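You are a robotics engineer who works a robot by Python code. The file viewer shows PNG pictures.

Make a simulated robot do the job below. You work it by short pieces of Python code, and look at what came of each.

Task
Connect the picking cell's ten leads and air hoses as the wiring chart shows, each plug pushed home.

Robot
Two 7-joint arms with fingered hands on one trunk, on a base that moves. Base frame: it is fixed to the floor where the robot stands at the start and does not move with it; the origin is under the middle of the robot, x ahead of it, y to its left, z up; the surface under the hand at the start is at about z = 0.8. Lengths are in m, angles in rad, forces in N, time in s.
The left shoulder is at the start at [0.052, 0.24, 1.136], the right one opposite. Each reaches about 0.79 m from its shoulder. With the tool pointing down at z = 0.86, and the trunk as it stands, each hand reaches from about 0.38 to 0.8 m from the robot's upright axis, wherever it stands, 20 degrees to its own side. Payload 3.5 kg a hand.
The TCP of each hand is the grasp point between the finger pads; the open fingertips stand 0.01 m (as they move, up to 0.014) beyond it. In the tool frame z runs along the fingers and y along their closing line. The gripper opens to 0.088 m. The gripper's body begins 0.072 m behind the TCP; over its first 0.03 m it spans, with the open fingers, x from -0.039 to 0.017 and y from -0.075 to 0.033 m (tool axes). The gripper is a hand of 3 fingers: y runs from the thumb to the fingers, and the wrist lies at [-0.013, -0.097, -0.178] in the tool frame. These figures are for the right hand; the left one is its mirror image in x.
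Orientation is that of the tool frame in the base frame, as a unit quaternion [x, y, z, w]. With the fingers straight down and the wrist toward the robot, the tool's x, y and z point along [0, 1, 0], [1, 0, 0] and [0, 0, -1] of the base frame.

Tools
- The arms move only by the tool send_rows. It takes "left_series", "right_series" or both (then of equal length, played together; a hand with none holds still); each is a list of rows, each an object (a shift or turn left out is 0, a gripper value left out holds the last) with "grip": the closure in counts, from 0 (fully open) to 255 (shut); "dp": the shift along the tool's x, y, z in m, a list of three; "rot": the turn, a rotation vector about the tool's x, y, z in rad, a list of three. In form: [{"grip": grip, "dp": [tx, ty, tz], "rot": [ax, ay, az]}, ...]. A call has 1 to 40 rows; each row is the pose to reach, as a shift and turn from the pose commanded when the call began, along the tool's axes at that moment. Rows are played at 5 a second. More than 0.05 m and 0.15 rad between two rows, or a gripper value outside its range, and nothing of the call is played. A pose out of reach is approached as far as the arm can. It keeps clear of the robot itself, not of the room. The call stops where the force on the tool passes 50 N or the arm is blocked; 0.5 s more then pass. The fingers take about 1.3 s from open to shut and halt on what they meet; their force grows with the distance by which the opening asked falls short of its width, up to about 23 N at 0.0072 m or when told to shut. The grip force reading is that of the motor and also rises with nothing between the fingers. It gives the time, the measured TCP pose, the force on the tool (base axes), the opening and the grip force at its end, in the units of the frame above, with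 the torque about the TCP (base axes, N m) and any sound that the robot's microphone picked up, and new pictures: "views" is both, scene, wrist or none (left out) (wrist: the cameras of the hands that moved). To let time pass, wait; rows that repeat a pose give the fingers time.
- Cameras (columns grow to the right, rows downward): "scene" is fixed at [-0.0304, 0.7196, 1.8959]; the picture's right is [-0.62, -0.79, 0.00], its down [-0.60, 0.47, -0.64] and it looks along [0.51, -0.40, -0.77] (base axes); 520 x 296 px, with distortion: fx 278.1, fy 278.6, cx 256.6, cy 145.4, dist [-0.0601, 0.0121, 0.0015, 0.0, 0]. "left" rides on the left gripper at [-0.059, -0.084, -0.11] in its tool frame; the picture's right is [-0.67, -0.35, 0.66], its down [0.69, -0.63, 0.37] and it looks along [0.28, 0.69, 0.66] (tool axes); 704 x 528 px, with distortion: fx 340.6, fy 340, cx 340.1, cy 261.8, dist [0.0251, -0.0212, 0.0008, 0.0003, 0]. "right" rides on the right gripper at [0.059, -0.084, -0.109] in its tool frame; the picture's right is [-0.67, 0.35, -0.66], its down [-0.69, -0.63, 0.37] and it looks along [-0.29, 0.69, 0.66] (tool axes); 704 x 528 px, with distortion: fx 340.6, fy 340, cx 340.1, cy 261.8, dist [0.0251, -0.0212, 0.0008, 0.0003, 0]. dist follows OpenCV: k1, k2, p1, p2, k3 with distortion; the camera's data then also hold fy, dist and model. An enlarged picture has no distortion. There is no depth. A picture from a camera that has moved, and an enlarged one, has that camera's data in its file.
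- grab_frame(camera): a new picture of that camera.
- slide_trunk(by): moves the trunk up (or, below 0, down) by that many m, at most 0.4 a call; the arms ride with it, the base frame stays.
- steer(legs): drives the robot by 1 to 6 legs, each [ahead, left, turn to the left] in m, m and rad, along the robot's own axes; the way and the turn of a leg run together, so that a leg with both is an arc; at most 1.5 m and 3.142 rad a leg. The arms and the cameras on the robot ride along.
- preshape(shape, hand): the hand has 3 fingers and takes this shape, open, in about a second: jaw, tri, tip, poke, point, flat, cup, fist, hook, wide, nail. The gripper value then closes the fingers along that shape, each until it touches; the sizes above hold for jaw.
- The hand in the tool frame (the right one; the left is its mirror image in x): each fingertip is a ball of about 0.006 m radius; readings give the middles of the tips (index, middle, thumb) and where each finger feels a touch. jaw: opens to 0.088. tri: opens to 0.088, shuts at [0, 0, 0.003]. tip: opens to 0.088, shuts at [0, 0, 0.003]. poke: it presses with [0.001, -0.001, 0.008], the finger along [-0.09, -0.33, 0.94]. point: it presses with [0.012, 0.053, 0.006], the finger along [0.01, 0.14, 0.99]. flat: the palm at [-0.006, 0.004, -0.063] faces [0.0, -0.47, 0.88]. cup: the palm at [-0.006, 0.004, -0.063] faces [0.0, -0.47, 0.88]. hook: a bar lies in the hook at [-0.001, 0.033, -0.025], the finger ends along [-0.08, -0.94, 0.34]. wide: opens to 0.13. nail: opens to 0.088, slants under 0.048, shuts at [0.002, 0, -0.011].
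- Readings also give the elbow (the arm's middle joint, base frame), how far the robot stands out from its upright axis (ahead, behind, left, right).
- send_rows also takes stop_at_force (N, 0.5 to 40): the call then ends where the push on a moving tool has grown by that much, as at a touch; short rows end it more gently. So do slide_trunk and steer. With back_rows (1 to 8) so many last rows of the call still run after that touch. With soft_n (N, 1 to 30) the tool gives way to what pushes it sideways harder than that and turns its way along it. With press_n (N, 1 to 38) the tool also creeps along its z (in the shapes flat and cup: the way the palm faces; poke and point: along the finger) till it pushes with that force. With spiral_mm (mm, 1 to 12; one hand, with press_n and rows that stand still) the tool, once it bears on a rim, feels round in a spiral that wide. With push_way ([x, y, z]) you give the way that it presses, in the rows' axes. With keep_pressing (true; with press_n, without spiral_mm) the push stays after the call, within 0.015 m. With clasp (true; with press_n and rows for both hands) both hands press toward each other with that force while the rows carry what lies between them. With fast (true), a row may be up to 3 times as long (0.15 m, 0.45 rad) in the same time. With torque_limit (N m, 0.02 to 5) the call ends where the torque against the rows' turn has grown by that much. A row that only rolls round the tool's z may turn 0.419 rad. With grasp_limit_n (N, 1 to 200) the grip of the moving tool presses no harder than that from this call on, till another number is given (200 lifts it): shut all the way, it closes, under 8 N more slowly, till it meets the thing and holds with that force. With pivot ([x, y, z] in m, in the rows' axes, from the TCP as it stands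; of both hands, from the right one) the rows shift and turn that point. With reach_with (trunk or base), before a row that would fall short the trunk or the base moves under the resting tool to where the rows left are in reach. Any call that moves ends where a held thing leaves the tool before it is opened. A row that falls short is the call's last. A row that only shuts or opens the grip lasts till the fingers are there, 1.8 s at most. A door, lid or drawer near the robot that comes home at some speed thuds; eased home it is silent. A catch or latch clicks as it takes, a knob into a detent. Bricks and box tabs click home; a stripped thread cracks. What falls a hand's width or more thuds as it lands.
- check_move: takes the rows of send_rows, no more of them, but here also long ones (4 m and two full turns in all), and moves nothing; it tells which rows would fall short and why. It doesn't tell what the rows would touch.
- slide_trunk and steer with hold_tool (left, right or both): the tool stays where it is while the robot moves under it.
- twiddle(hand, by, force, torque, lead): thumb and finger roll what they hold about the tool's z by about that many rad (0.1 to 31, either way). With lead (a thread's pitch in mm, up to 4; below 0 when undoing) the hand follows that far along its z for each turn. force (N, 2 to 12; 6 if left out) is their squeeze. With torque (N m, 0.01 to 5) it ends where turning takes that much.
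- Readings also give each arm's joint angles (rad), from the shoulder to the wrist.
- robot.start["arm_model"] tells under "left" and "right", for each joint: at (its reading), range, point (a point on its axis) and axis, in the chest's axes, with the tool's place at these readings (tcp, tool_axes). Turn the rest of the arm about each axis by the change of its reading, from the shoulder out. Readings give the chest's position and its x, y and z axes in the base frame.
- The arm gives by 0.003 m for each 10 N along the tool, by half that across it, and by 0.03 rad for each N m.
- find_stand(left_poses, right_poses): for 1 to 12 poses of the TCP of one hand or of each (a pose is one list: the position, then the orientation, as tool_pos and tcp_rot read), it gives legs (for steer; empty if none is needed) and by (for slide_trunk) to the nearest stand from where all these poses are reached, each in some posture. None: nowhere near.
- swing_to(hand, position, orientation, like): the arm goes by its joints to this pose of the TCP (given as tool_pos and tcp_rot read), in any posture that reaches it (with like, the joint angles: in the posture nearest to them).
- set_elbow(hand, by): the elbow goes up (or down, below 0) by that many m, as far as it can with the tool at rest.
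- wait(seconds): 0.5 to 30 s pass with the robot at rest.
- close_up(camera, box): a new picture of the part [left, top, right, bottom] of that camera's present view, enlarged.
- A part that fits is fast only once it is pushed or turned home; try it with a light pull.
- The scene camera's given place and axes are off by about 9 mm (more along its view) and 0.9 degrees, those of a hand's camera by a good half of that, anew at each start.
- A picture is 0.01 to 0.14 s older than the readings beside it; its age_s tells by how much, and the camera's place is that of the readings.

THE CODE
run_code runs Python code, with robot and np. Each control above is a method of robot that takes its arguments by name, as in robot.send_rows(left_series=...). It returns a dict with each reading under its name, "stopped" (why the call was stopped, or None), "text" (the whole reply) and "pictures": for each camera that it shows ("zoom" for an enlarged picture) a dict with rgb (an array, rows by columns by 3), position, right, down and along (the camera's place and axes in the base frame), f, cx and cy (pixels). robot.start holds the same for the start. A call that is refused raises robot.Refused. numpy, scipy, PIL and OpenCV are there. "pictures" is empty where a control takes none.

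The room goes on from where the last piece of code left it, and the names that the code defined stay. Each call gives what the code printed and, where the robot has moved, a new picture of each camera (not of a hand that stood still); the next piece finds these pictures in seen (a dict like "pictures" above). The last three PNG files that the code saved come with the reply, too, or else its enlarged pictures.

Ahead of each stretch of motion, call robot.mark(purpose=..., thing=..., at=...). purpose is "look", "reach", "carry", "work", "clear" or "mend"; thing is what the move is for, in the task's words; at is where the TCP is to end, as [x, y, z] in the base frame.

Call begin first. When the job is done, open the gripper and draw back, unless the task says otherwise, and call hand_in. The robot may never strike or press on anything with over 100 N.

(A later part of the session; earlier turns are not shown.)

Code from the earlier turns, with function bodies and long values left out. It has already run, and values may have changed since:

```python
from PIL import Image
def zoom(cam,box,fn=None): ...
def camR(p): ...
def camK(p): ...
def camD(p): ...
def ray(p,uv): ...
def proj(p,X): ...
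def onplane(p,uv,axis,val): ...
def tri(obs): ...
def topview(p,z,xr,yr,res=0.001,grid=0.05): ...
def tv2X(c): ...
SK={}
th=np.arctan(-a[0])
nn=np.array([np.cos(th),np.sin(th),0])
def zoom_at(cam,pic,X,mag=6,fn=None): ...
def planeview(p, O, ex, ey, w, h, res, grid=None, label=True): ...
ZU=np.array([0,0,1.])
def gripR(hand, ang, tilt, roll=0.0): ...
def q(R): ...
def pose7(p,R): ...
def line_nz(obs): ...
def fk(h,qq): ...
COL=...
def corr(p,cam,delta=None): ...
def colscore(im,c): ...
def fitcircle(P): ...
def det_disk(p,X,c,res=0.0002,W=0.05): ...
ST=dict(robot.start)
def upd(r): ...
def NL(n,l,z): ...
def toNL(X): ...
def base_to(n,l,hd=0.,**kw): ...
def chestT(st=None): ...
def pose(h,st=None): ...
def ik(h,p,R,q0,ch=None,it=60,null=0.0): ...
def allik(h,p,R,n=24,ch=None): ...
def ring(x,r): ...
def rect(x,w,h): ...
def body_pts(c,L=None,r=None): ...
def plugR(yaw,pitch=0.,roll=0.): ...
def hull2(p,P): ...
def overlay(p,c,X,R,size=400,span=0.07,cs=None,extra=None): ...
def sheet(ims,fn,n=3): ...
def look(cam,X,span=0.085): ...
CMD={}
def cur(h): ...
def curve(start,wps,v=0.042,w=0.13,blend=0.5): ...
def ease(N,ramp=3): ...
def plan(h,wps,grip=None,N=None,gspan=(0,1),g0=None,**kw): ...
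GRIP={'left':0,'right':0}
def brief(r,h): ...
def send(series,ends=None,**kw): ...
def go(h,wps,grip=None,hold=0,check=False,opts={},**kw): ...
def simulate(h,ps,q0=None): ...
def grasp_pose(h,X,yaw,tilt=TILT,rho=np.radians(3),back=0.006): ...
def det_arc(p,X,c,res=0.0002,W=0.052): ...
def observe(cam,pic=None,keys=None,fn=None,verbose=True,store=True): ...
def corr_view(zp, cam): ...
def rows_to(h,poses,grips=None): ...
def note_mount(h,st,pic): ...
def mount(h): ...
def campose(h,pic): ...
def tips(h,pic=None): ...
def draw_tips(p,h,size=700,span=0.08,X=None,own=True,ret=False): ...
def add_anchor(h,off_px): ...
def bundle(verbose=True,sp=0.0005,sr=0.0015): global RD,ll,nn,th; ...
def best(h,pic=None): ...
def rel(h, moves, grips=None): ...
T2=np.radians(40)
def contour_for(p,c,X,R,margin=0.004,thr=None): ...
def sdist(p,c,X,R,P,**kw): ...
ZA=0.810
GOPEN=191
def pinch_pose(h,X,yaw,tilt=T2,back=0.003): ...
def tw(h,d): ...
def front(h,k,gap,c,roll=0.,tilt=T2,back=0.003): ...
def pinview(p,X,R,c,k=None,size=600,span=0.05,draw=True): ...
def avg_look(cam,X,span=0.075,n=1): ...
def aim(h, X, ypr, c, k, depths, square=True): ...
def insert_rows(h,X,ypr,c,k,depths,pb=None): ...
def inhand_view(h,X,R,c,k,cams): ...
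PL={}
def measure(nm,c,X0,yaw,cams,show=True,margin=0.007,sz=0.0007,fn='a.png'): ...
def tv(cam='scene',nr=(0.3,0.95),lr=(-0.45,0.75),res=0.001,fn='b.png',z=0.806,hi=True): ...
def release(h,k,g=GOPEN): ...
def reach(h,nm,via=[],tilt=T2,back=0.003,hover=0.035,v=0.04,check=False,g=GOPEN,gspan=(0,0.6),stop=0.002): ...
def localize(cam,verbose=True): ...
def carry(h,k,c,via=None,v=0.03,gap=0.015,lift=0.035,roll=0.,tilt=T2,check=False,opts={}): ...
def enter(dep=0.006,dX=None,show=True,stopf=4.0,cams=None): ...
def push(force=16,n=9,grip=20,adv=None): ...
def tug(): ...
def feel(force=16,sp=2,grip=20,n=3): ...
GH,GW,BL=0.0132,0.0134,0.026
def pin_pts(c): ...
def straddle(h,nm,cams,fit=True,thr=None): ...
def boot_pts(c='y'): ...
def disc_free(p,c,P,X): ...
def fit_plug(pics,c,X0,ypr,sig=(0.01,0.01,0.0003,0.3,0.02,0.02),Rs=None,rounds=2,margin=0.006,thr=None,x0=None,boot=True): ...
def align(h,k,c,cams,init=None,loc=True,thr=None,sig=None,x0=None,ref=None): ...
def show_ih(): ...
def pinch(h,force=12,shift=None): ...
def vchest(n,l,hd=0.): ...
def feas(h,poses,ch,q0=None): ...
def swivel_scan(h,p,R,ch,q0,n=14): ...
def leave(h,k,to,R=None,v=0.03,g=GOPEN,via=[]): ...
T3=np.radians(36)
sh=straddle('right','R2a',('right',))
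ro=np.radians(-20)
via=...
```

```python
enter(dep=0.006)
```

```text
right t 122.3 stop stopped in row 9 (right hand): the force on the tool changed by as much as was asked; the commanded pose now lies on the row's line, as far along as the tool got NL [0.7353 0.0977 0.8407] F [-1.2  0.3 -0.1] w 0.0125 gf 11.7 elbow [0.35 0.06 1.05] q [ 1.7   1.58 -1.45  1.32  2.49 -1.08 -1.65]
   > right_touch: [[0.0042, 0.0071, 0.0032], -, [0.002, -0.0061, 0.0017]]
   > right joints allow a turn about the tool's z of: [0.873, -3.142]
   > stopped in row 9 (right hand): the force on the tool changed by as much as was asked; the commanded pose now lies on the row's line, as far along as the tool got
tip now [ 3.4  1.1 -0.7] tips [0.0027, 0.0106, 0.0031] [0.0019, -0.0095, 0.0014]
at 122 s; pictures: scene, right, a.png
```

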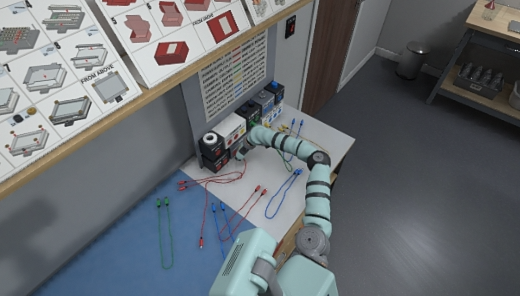

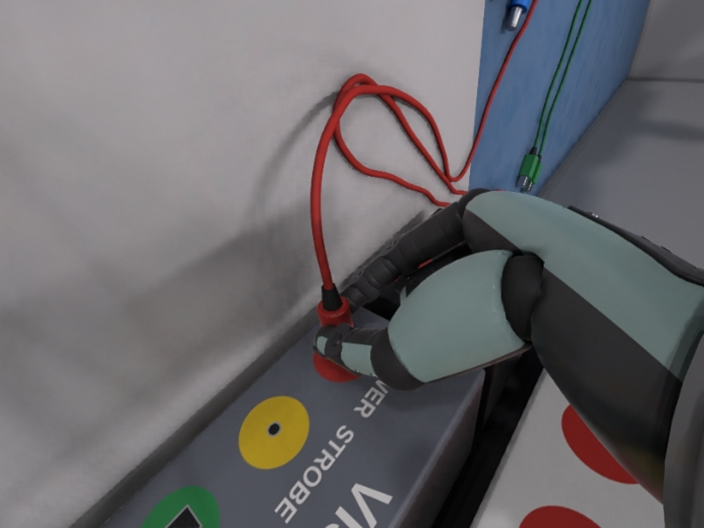

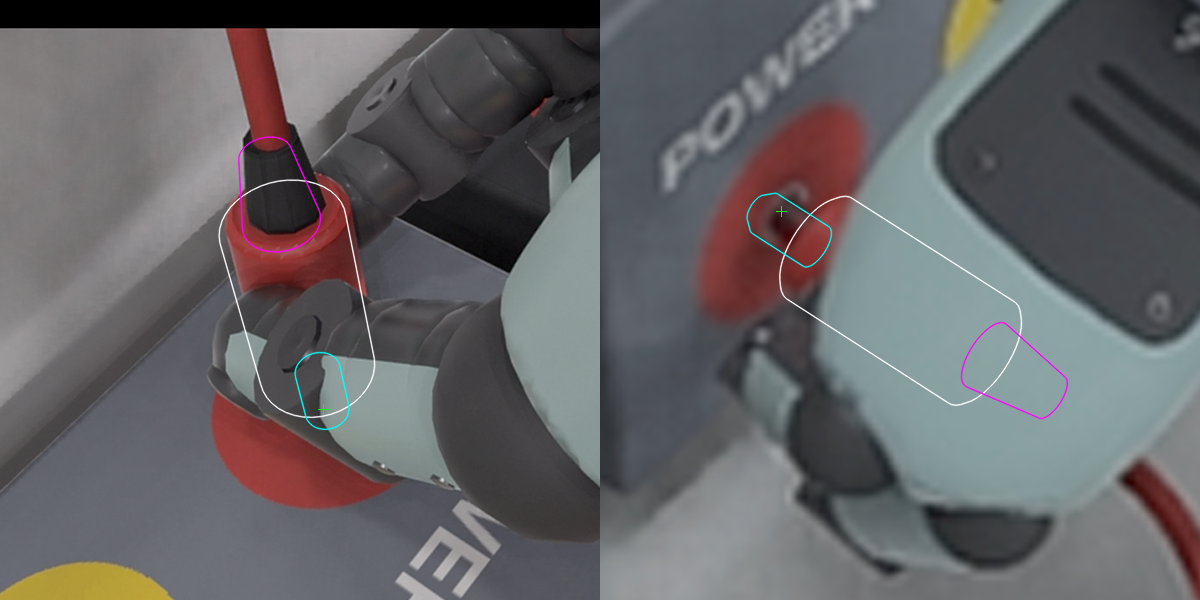

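```python
ok=push(force=18,n=9); print(ok)
if ok: tug()
inhand_view('right',SK['V_POW']-nn*BL/2,plugR(th),'r','V_POW',('right','scene'))
measure('R2b','r',NL(0.573,0.51,ZA),th+np.radians(137),('scene',),fn='b.png',margin=0.012)
```

```text
right t 124.5 stop None NL [0.7448 0.0972 0.8431] F [-14.5   1.2  -1.3] w 0.0124 gf 20.3 elbow [0.36 0.06 1.05] q [ 1.7   1.54 -1.44  1.24  2.5  -1.11 -1.66]
   > left_mean force: [0.1, -0.31, 0.16]
   > right_mean force: [-12.25, -1.65, -0.19]
   > right_touch: [[0.0023, 0.0075, 0.0024], -, [0.0039, -0.0067, 0.002]]
   > right joints allow a turn about the tool's z of: [0.873, -3.142]
   > heard: snap
TCP to face 11.7 tips [0.0016, 0.009, 0.0023] [0.0046, -0.0101, 0.002]
True
right t 126.2 stop None NL [0.7383 0.1008 0.844 ] F [-2.1  2.7  6. ] w 0.0083 gf 4.9 elbow [0.35 0.06 1.05] q [ 1.69  1.57 -1.44  1.31  2.49 -1.09 -1.64]
   > left_mean force: [-0.04, -0.05, -0.03]
   > right_mean force: [-1.97, -0.24, 1.7]
   > right joints allow a turn about the tool's z of: [0.873, -3.142]
TCP to face 18.8
R2b NL [0.5757 0.5085 0.81  ] yaw rel 133.1
at 126 s; pictures: scene, right, a.png, b.png
```

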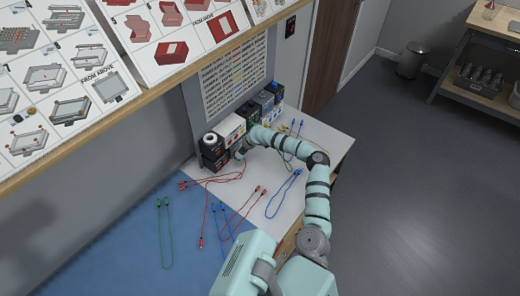

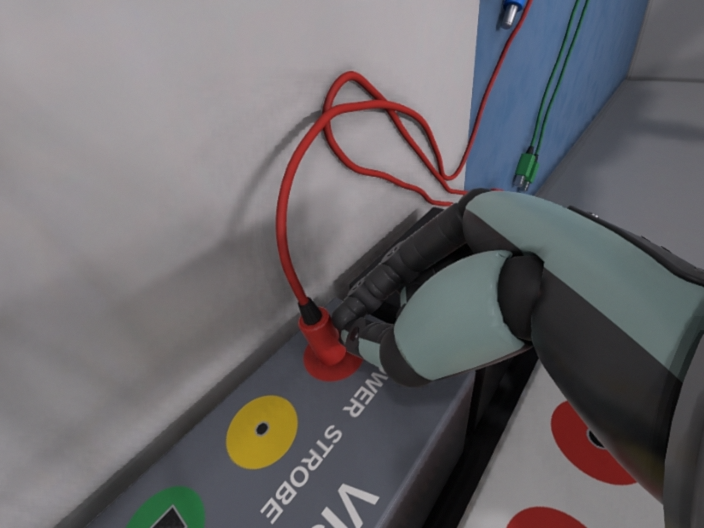

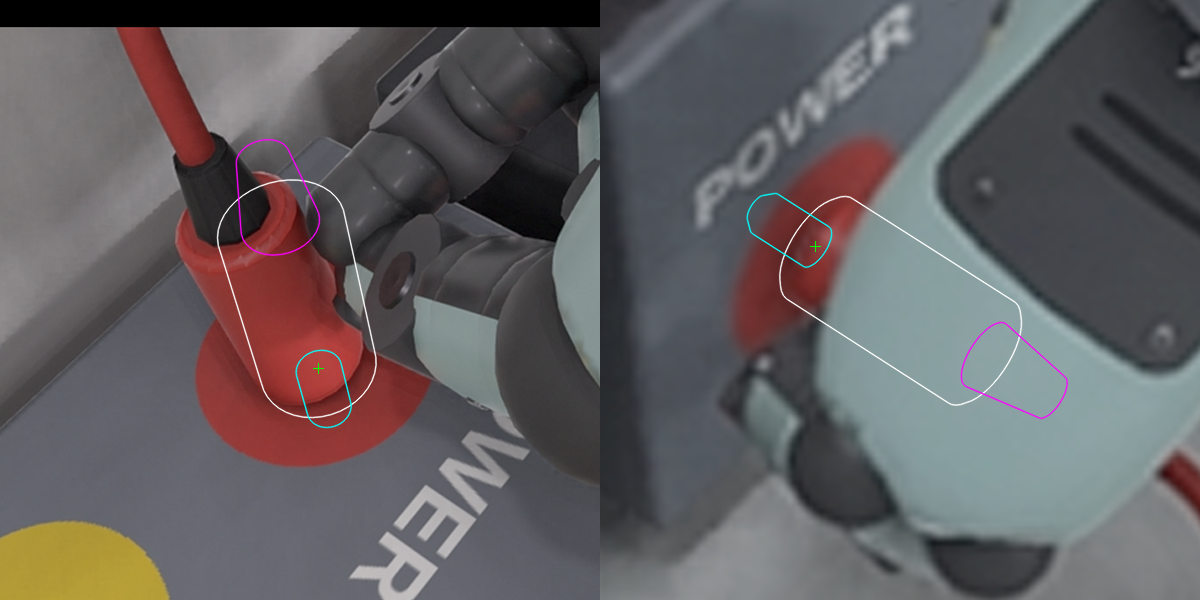

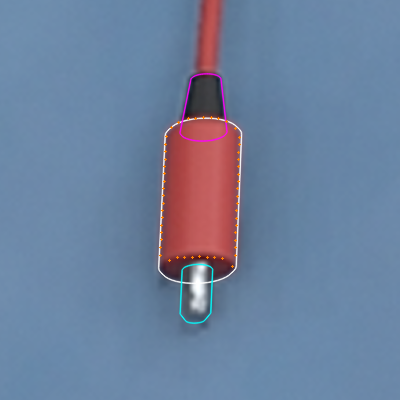

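```python
robot.mark(purpose='clear',thing='plug in VISION UNIT: POWER',at=[float(a) for a in pose('right')[0]])
r=send({'right':rel('right',[np.zeros(3)]*2,[GOPEN]*2)})
localize('right')
def seat(k,cams,show=True,size=500):
    c=COL[k]; X=SK[k]-nn*BL/2; ims=[]
    for cm in cams:
        p=look(cm,X,0.075)
        if p is not None: ims.append(overlay(corr_view(p,cm),c,X,plugR(th),size,0.06))
    if show: sheet(ims,'a.png')
    return ims
seat('V_POW',('right','scene'))
```

```text
right t 128.0 stop None NL [0.7374 0.0984 0.8428] F [-0.1  0.  -0.6] w 0.0235 gf 0.0 elbow [0.35 0.05 1.05] q [ 1.7   1.57 -1.44  1.31  2.48 -1.09 -1.64]
   > left_mean force: [0.06, 0.17, -0.12]
   > right_mean force: [-0.84, 1.15, 2.26]
   > right joints allow a turn about the tool's z of: [0.873, -3.142]
localize right ['D_OUT', 'V_STR'] [-0.   1.1 -0.7 -1.2 -0.4 -0.7] cost 2.6
at 128 s; pictures: scene, right, a.png
```

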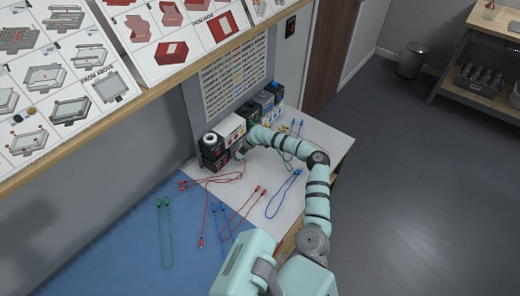

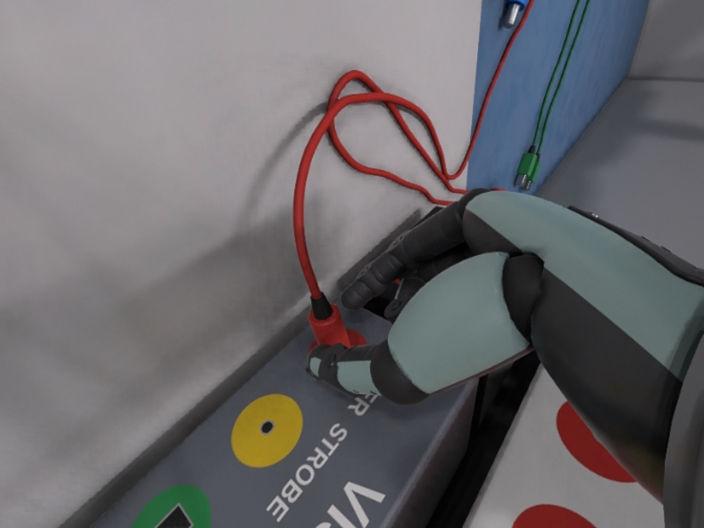

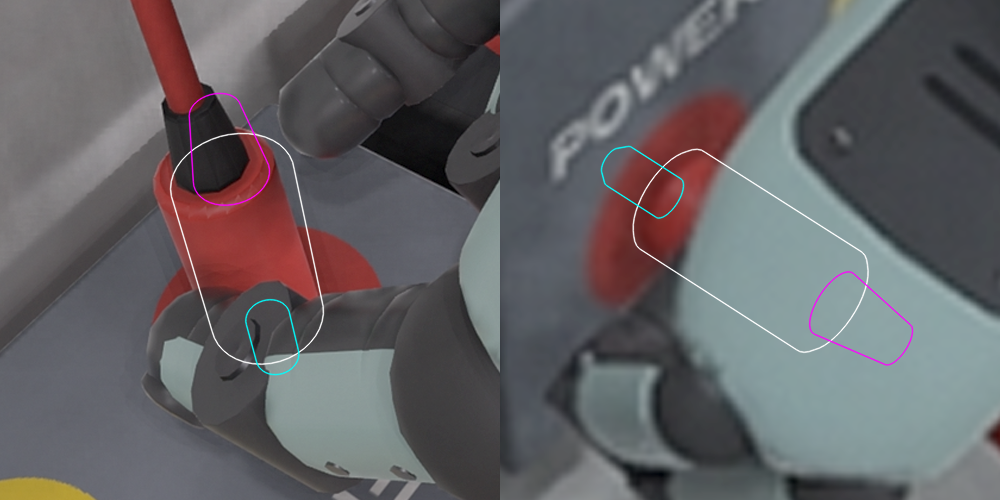

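```python
robot.mark(purpose='mend',thing='red lead plug in VISION UNIT: POWER',at=[float(a) for a in SK['V_POW']-nn*0.016])
p=best('right')[0]; d=SK['V_POW']-nn*0.0185-ZU*0.0012-p; print(toNL(d))
r=send({'right':rel('right',[d*0.7,d,d,d,d],[None,None,210,255,255])},grasp_limit_n=14)
ok=push(force=15,n=7,grip=14,adv=0.002); print(ok)
localize('right'); seat('V_POW',('right','scene'))
```

```text
[ 0.0006 -0.0038 -0.0043]
right t 130.3 stop None NL [0.7391 0.0942 0.8372] F [0.8 0.4 1.9] w 0.0137 gf 13.9 elbow [0.35 0.05 1.04] q [ 1.68  1.57 -1.43  1.28  2.5  -1.09 -1.67]
   > left_mean force: [0.17, 0.07, -0.21]
   > right_mean force: [0.53, 0.08, 0.26]
   > right_touch: [[0.0011, 0.0084, 0.0017], -, [0.0013, -0.0059, 0.0021]]
   > right joints allow a turn about the tool's z of: [0.873, -3.142]
right t 132.2 stop None NL [0.7482 0.0921 0.8351] F [-1.  -2.4 -2.1] w 0.009 gf 13.7 elbow [0.36 0.06 1.04] q [ 1.68  1.53 -1.42  1.23  2.51 -1.11 -1.68]
   > left_mean force: [0.19, 0.02, 0.06]
   > right_mean force: [-3.74, -2.25, -0.4]
   > right_touch: [[0.0031, 0.0064, -0.0041], -, [0.0019, -0.0019, -0.0038]]
   > right joints allow a turn about the tool's z of: [1.047, -3.142]
TCP to face 7.9 tips [0.0035, 0.0058, 0.0014] [0.0037, -0.0045, 0.0016]
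False
localize right ['V_STR', 'V_COL'] [ 0.3  0.6 -0.2 -0.6  0.3  0.4] cost 1.2
at 132 s; pictures: scene, right, a.png
```

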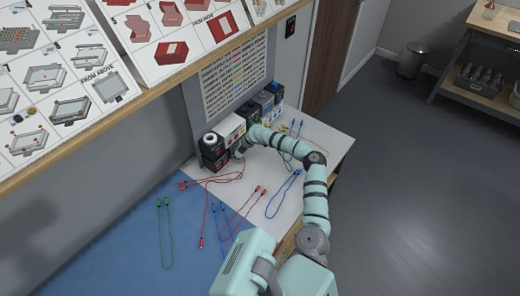

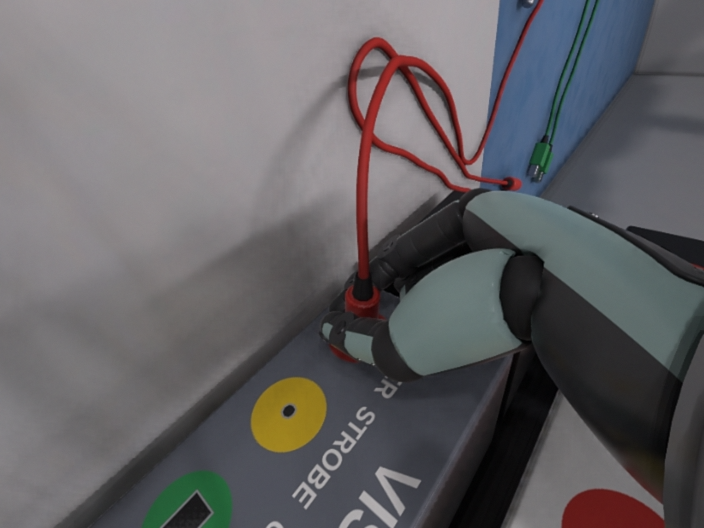

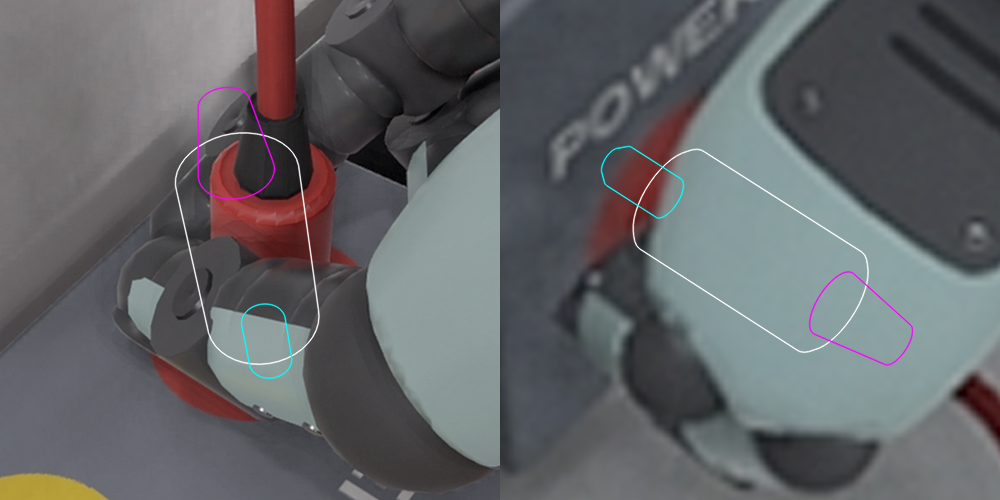

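```python
r=send({'right':rel('right',[np.zeros(3),np.zeros(3),-nn*0.006+ZU*0.005,-nn*0.013+ZU*0.012,-nn*0.017+ZU*0.016],[GOPEN]*5)})
localize('right')
def seatfit(k,cams,show=True,size=500):
    c=COL[k]; X0=SK[k]-nn*BL/2; pics=[look(cm,X0,0.075) for cm in cams]; pics=[corr_view(p,cm) for p,cm in zip(pics,cams) if p is not None]
    X,ypr,cs=fit_plug(pics,c,X0,(th,0,0),sig=(0.003,0.001,0.001,0.08,0.08,0.03 if c=='g' else 0.01),Rs=plugR(th),rounds=3,margin=0.003); Rp=plugR(*ypr)
    print(k,'shoulder - socket',np.round(toNL(X+Rp[:,0]*BL/2-SK[k])*1000,1),'ypr',np.round(np.degrees(ypr-[th,0,0]),1))
    ims=[overlay(p,c,X0,plugR(th),size,0.06,cs=cc) for p,cc in zip(pics,cs)]
    if show: sheet(ims,'a.png')
    return ims
seatfit('V_POW',('right','scene'))
zr=look('right',SK['V_POW']-nn*0.01,0.05); Image.fromarray((255*(zr['rgb']/255.)**0.7).astype(np.uint8)).save('b.png')
```

```text
right t 134.5 stop None NL [0.7333 0.0917 0.8542] F [ 0.1  0.4 -0.6] w 0.0245 gf 0.1 elbow [0.35 0.05 1.05] q [ 1.7   1.6  -1.41  1.32  2.49 -1.12 -1.63]
   > right joints allow a turn about the tool's z of: [0.873, -3.142]
localize right ['D_OUT', 'V_POW', 'V_STR', 'V_COL'] [ 0.1  0.8 -1.4 -1.3  0.3  0.8] cost 4.3
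V_POW shoulder - socket [0.4 0.1 0.4] ypr [-3.2 -1.5  0. ]
at 134 s; pictures: scene, right, a.png, b.png
```

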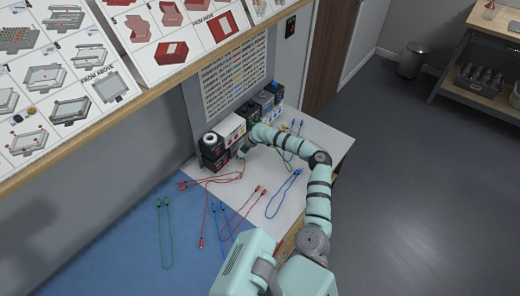

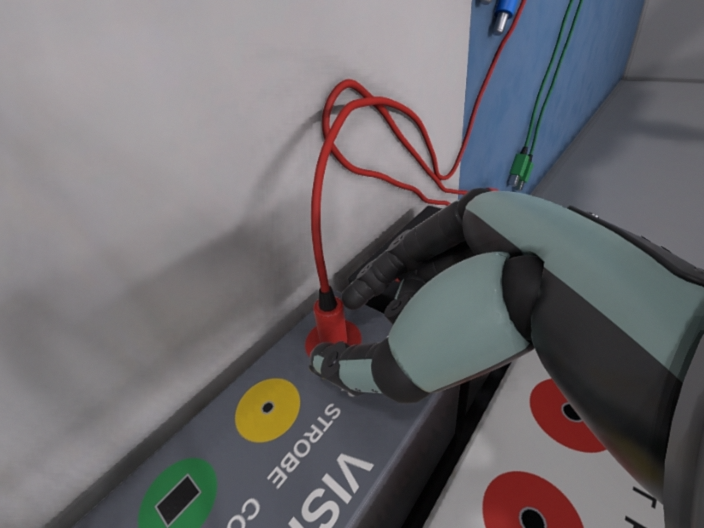

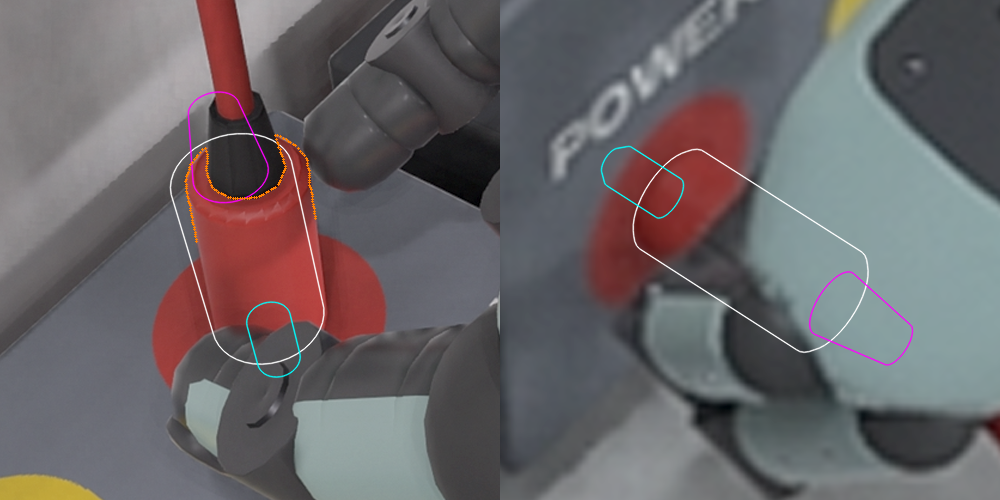

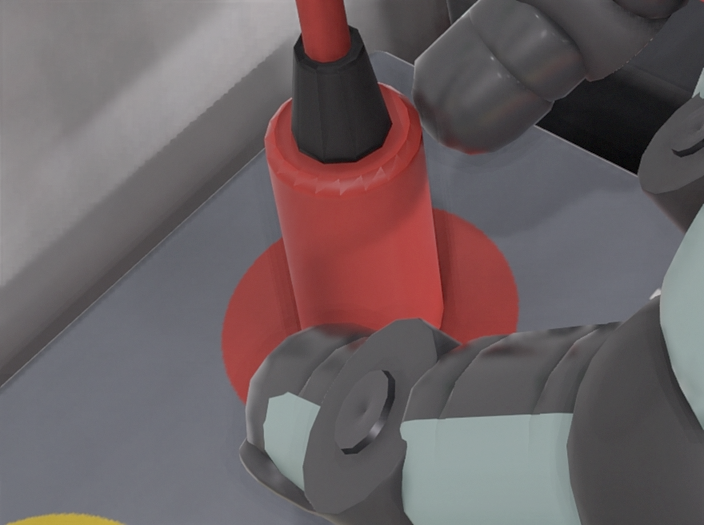

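```python
for l_r in (0.30,0.35,0.40):
    ch=vchest(0.075,l_r,0); print(l_r)
    for t in (30,36):
        o=swivel_scan('left',*pinch_pose('left',*PL['R2b'][1:],tilt=np.radians(t)),ch,[2.1,0.3,-1.7,1.1,2.5,-2.5,2.7])
        print('  R2b',t,None if o is None else (round(o[0],2),np.round(o[1],2),round(o[2],2)))
    print('  MAIN',feas('left',[front('left','PS_MAIN',-0.012,'r',0,np.radians(33))],ch))
    print('  G1b',feas('right',[pinch_pose('right',*PL['G1b'][1:])],ch))
```

```text
0.3
  R2b 30 (np.float64(0.38), array([ 2.42,  0.82, -2.17,  1.95,  2.24, -1.94,  2.62]), np.float64(1.15))
  R2b 36 (np.float64(0.38), array([ 2.37,  0.78, -2.13,  1.88,  2.34, -2.08,  2.63]), np.float64(1.14))
  MAIN [([1.77, 0.55, -1.14, 1.34, 1.51, -0.99, -0.28], [0.51, 0.55, 0.97])]
  G1b [np.float64(0.032)]
0.35
  R2b 30 (np.float64(0.37), array([ 2.45,  0.65, -2.15,  1.85,  2.34, -1.92,  2.63]), np.float64(1.15))
  R2b 36 (np.float64(0.38), array([ 2.45,  0.58, -2.19,  1.77,  2.43, -1.97,  2.57]), np.float64(1.15))
  MAIN [([1.82, 0.39, -1.15, 1.18, 1.49, -0.98, -0.28], [0.52, 0.55, 0.98])]
  G1b [([1.92, -0.01, -1.19, 0.48, 1.01, -1.0, 0.23], [0.48, 0.26, 0.97])]
0.4
  R2b 30 (np.float64(0.38), array([ 2.47,  0.49, -2.14,  1.72,  2.45, -1.91,  2.62]), np.float64(1.15))
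  R2b 36 (np.float64(0.32), array([ 2.41,  0.46, -2.11,  1.64,  2.54, -2.08,  2.63]), np.float64(1.13))
  MAIN [([1.88, 0.22, -1.14, 0.96, 1.5, -0.96, -0.33], [0.51, 0.55, 0.98])]
  G1b [([1.83, 0.24, -1.2, 0.88, 0.98, -1.13, 0.37], [0.51, 0.23, 0.96])]
at 134 s; pictures: none, as the robot has not moved
```

```python
robot.mark(purpose='clear',thing='plug in VISION UNIT: POWER',at=[float(a) for a in NL(0.675,0.115,1.0)])
CMD['right']=p,R=best('right')
go('right',[(p-R[:,2]*0.02,R),(NL(0.675,0.115,1.0),gripR('right',th,T2))],v=0.035)
robot.mark(purpose='reach',thing='red lead plug',at=[float(a) for a in PL['R2b'][1]])
r=base_to(0.074,0.39); print(toNL([*ST['robot x, y, heading'][:2],0]),ST['robot x, y, heading'][2]-th,toNL(chestT()[0]),toNL(pose('left')[0]))
r=upd(robot.preshape(shape='tip',hand='left')); GRIP['left']=0; brief(r,'left')
measure('R2b','r',PL['R2b'][1],PL['R2b'][2],('scene','left'))
reach('left','R2b',tilt=T3,stop=0.02,hover=0.06,check=True)
tv(lr=(-0.2,0.8),nr=(0.35,0.95))
```

```text
right t 136.2 stop None NL [0.6736 0.1153 1.0007] F [-0.3  1.2 -0.2] w 0.0244 gf 0.0 elbow [0.29 0.04 1.07] q [ 1.59  1.8  -1.01  1.39  2.87 -1.4  -1.44]
   > right joints allow a turn about the tool's z of: [0.175, -3.142]
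   err [-1.4  0.3  0.7] [-4.5 -0.9  5.1]
[0.0687 0.3858 0.    ] -0.000212379387385081 [0.1507 0.3871 0.9934] [0.4822 0.851  1.1285]
left t 139.1 stop None NL [0.4821 0.851  1.1285] F [-0.1  0.4  0.1] w 0.0878 gf 0.0 elbow [0.24 0.9  1.1 ] q [-0.18  1.92  1.43  1.46  2.87 -2.64  1.34]
R2b NL [0.5755 0.5086 0.81  ] yaw rel 133.2
14 left hand would fall short: row 9, 10, 11, 12, 13, 14 (row 9: joint 2 at its end (1 is at the shoulder); short by 0.032 m and 0.07 rad; another posture of the arm reaches the last pose; with reach_with the robot looks for a place from which the rows are in reach)
left fingertips at the last pose, as now bent (base frame): [[0.46, 0.672, 0.831], [0.444, 0.62, 0.866], [0.406, 0.589, 0.832]]
(array([-1.1519,  2.5656,  1.7827,  1.8648,  2.1712, -2.5369,  2.7803]), np.float64(0.1889066890319118), array([0.3949, 0.7857, 1.1211]))
at 139 s; pictures: scene, right, left, a.png, b.png
```

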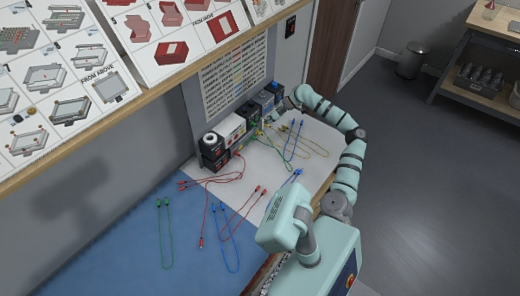

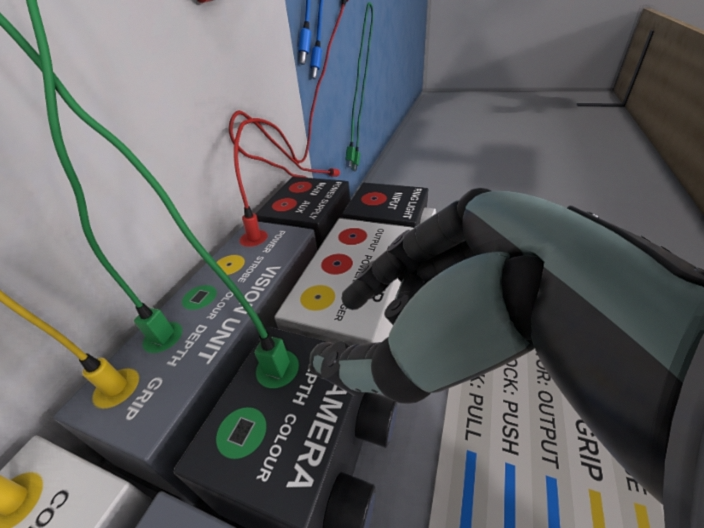

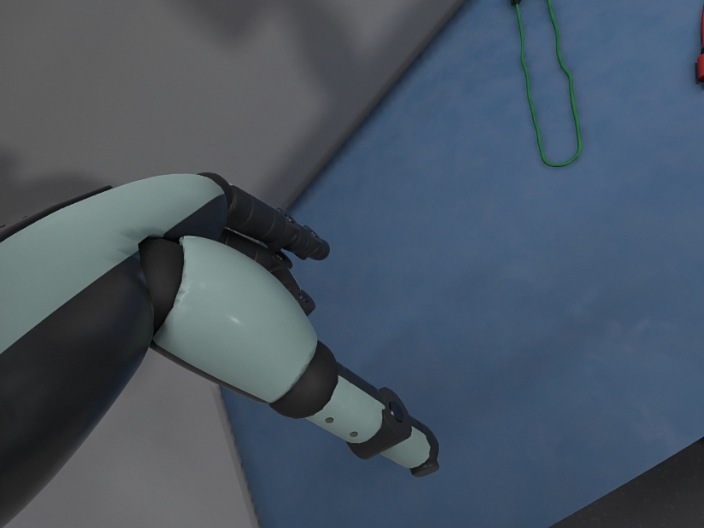

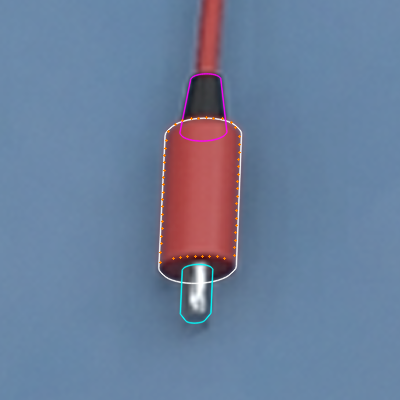

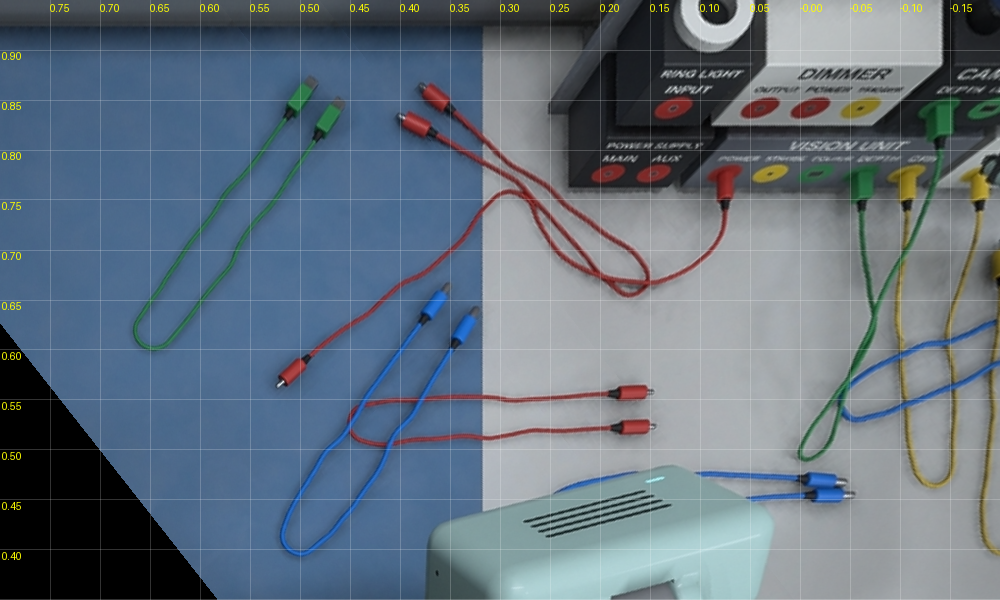

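```python
pg,Rg=pinch_pose('left',*PL['R2b'][1:],tilt=T3); hv=pg+ZU*0.10
o=swivel_scan('left',hv,Rg,None,[2.45,0.5,-2.14,1.7,2.45,-1.95,2.6]); print(o)
q1=o[1]; q0=np.array(ST['left_joint angles']); c,C=chestT()
for u in np.linspace(0,1,9):
    p,R,pts,_=fk('left',q0+(q1-q0)*u); print(round(u,2),'tcp',np.round(toNL(c+C@p),2),'wrist',np.round(toNL(c+C@pts[5]),2),'elbow',np.round(toNL(c+C@pts[3]),2))
```

```text
(np.float64(0.14910605895230367), array([ 2.7035,  0.5104, -2.2266,  1.6476,  2.7132, -2.0613,  2.4127]), np.float64(1.2101846431772862))
0.0 tcp [0.48 0.85 1.13] wrist [0.42 0.86 1.32] elbow [0.24 0.9  1.1 ]
0.12 tcp [0.49 0.87 1.07] wrist [0.43 0.92 1.26] elbow [0.23 0.92 1.05]
0.25 tcp [0.52 0.84 0.99] wrist [0.49 0.93 1.17] elbow [0.27 0.92 0.99]
0.38 tcp [0.57 0.76 0.94] wrist [0.57 0.87 1.11] elbow [0.33 0.9  0.96]
0.5 tcp [0.59 0.64 0.91] wrist [0.64 0.75 1.08] elbow [0.4  0.85 0.96]
0.62 tcp [0.58 0.53 0.9 ] wrist [0.66 0.6  1.07] elbow [0.46 0.79 0.99]
0.75 tcp [0.55 0.46 0.88] wrist [0.63 0.46 1.07] elbow [0.49 0.71 1.06]
0.88 tcp [0.55 0.46 0.87] wrist [0.59 0.38 1.06] elbow [0.48 0.64 1.14]
1.0 tcp [0.58 0.51 0.91] wrist [0.57 0.37 1.06] elbow [0.43 0.57 1.21]
at 139 s; pictures: none, as the robot has not moved
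```

```python
robot.mark(purpose='reach',thing='red lead plug',at=[float(a) for a in pg])
r=upd(robot.swing_to(hand='left',position=[float(a) for a in hv],orientation=q(Rg),like=[2.6,0.5,-2.18,1.66,2.62,-2.05,2.48])); brief(r,'left')
localize('left')
measure('R2b','r',PL['R2b'][1],PL['R2b'][2],('scene','left'))
```

```text
left t 144.3 stop None NL [0.5774 0.5066 0.9108] F [0.3 0.3 0.3] w 0.0879 gf 0.0 elbow [0.43 0.58 1.21] q [ 2.72  0.52 -2.22  1.67  2.72 -2.07  2.43]
no discs seen by left
R2b NL [0.5791 0.5066 0.8094] yaw rel 133.2
at 144 s; pictures: scene, left, a.png
```

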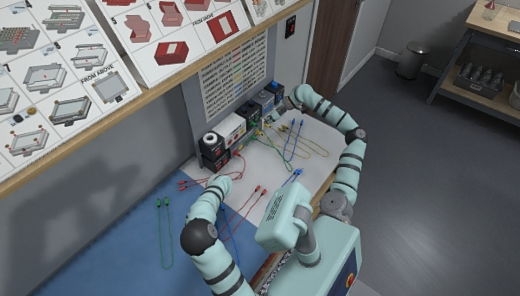

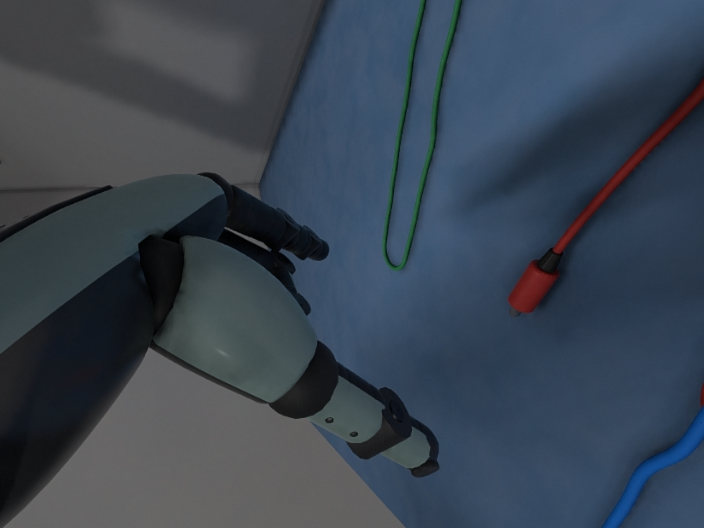

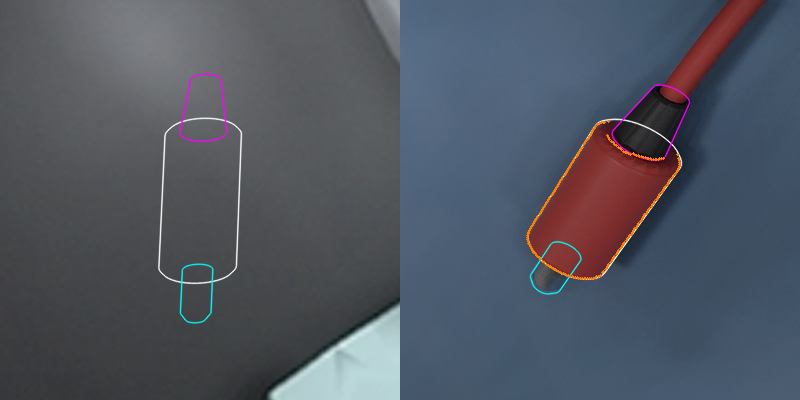

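```python
PL['R2b']=('r',NL(0.5762,0.5082,ZA),th+np.radians(133.2))
reach('left','R2b',tilt=T3,stop=0.004,hover=0.035,v=0.015,gspan=(0,0.7))
sh=straddle('left','R2b',('left',)); print(sh, ST['left_fingertips'])
zp=look('left',tips('left')[[0,2]].mean(0),0.06); sheet([draw_tips(zp,'left',600,0.06,tips('left',zp)[[0,2]].mean(0))],'b.png')
```

```text
left t 146.6 stop None NL [0.5779 0.5042 0.8155] F [-0.4  0.3 -0.3] w 0.0221 gf 0.0 elbow [0.47 0.57 1.16] q [ 2.52  0.44 -2.22  1.67  2.54 -1.92  2.51]
   > left joints allow a turn about the tool's z of: [2.618, -0.349]
   err [-0.4 -1.8  0. ] [ 1.6  0.5 -4.3]
refit [0.5764 0.5036 0.8078] 130.1
tips vs plug [[2.2, -17.9, 5.4], [-0.6, 14.3, 5.9]] hand yaw 132.8
[ 0.0004 -0.0025  0.    ] [[0.0004, 0.0159, 0.0025], [0.0084, -0.0026, -0.0396], [-0.0003, -0.0164, 0.0014]]
at 147 s; pictures: scene, left, a.png, b.png
```

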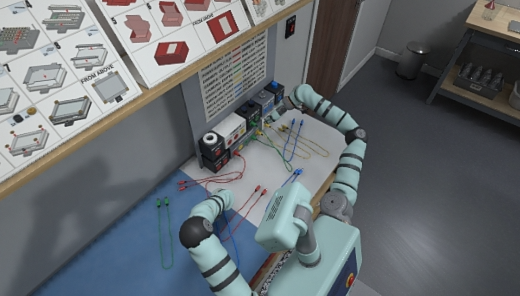

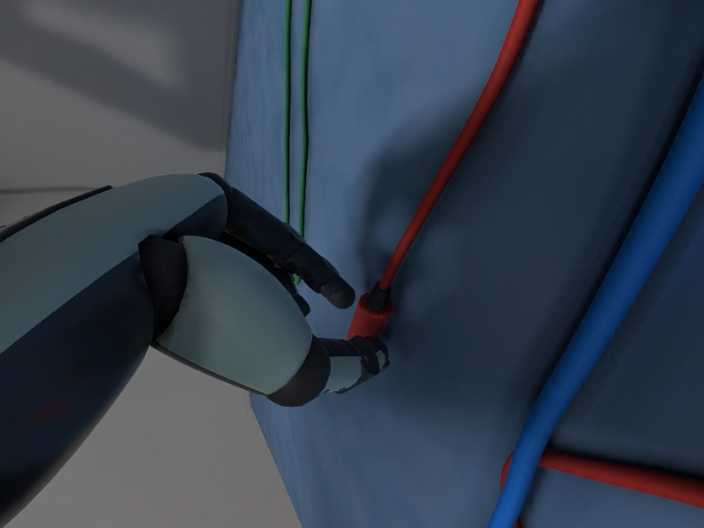

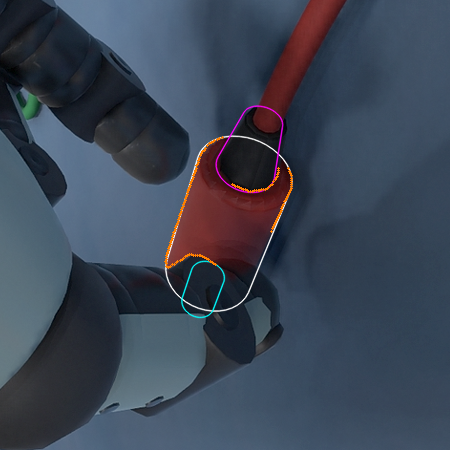

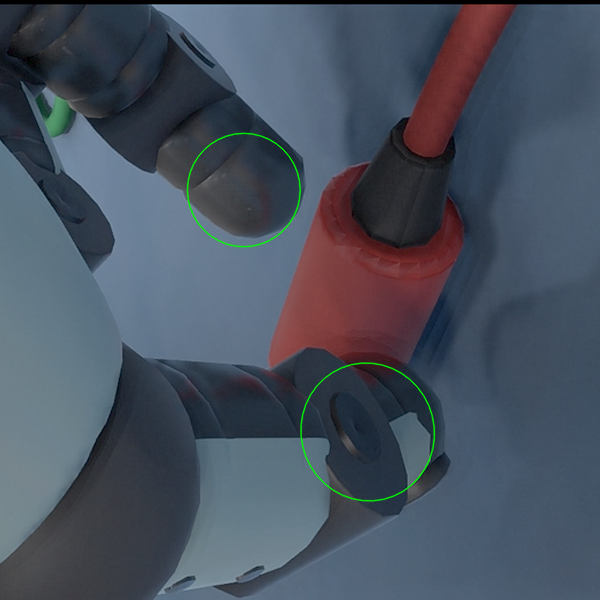

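```python
pinch('left',shift=sh*0.6)
via=[(NL(0.60,0.36,0.90),gripR('left',th+np.radians(50),T3)),(NL(0.655,0.22,0.875),gripR('left',th+np.radians(4),T3))]
carry('left','PS_MAIN','r',via=via,v=0.03,lift=0.05,tilt=T3,check=True)
```

```text
left t 149.4 stop None NL [0.5775 0.5024 0.8108] F [ 0.9 -1.   1.7] w 0.0129 gf 12.2 elbow [0.47 0.56 1.15] q [ 2.51  0.42 -2.23  1.66  2.54 -1.91  2.51]
   > left_mean force: [0.02, 0.12, 1.29]
   > left_touch: [[-0.0003, 0.0071, 0.0032], -, [0.0006, -0.0063, 0.0017]]
   > right_mean force: [0.04, 0.17, -0.03]
   > left joints allow a turn about the tool's z of: [2.618, -0.349]
tips [[0.0006, 0.01, 0.003], [0.0071, -0.0024, -0.048], [0.0007, -0.0101, 0.0015]]
22 rows; every row is in reach
left fingertips at the last pose, as now bent (base frame): [[0.648, 0.369, 0.838], [0.621, 0.376, 0.883], [0.643, 0.388, 0.839]]
(array([ 1.9875,  0.3719, -1.4119,  1.2369,  1.4337, -0.8066, -0.0695]), np.float64(7.766031834844814e-06), array([0.5121, 0.5695, 1.0152]))
at 149 s; pictures: scene, left
```

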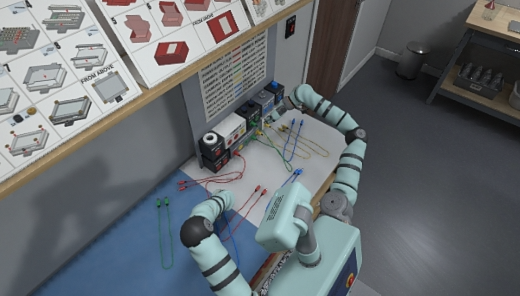

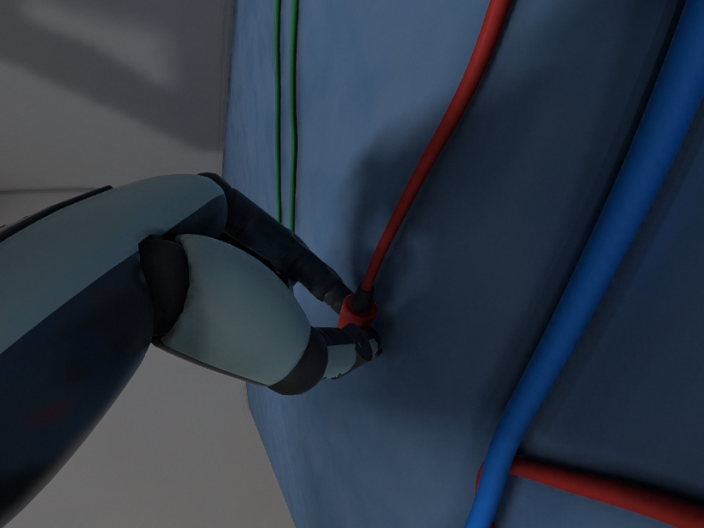

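```python
carry('left','PS_MAIN','r',via=via,v=0.03,lift=0.05,tilt=T3)
observe('left'); observe('right',verbose=False); x=bundle()
align('left','PS_MAIN','r',('left','right'),loc=False); tv(lr=(-0.2,0.8),nr=(0.35,0.95))
```

```text
left t 154.1 stop None NL [0.7172 0.2081 0.8401] F [-0.4 -0.5 -0.5] w 0.0123 gf 11.8 elbow [0.51 0.57 1.02] q [ 1.99  0.36 -1.41  1.23  1.43 -0.82 -0.05]
   > left_touch: [[-0.0003, 0.0065, 0.0028], -, [0.0005, -0.0064, 0.0019]]
   > left joints allow a turn about the tool's z of: [0.698, -1.92]
   err [1.5 0.1 0.2] [-1.8  5.5  7.2]
left RL_IN 10 r 14.76 off l,z [ 1.7  -0.27]
left PS_MAIN 12 r 14.73 off l,z [ 1.9  -1.23]
left V_COL 24 r 14.79 off l,z [-0.73 -1.51]
left V_DEP 19 r 14.85 off l,z [-1.47 -1.61]
left V_GRIP 9 r 14.93 off l,z [-2.29 -1.73]
left C_DEP 19 r 14.8 off l,z [-1.52 -0.34]
left C_COL 12 r 14.89 off l,z [-2.27 -0.21]
left B_COIL 11 r 15.12 off l,z [-3.73 -2.09]
left B_FEED 10 r 14.93 off l,z [-4.76 -1.94]
left B_PUSH 13 r 14.95 off l,z [-5.82 -2.02]
left Y_OPEN 19 r 14.85 off l,z [-3.72 -0.26]
left Y_CLOSE 24 r 14.83 off l,z [-4.7  -0.26]
left [-0.94  3.15  7.9   3.6  -1.1   5.05] sd [0.5 0.4 0.8 1.1 0.8 0.9]
right [-3.35 -0.02 -1.68  1.25 -5.01  0.  ] sd [0.5 0.3 0.5 1.  0.5 0.6]
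scene [-4.92  1.08  3.96  7.86  1.59 -9.61] sd [1.6 1.5 1.5 1.1 1.2 1. ]
rack [0.7567 0.2472 0.8383 0.9384] 14.16 l(V_GRIP) -0.0805 RD 0.0146 sd [0.32 1.   0.55 0.57 0.66] cost 88.9
rms max 0.08 anchors [[0.3, 0.0, -0.0], [-2.2, -0.3, -0.2]]
view shifts rms [0.32 0.59 0.69 1.03 0.91 0.74]
in hand: centre-TCP [ 3.4 -0.9 -2.7] ypr [1.  2.6 0. ] tip-socket [-14.2   0.2   0.4]
at 154 s; pictures: scene, left, a.png, b.png
```

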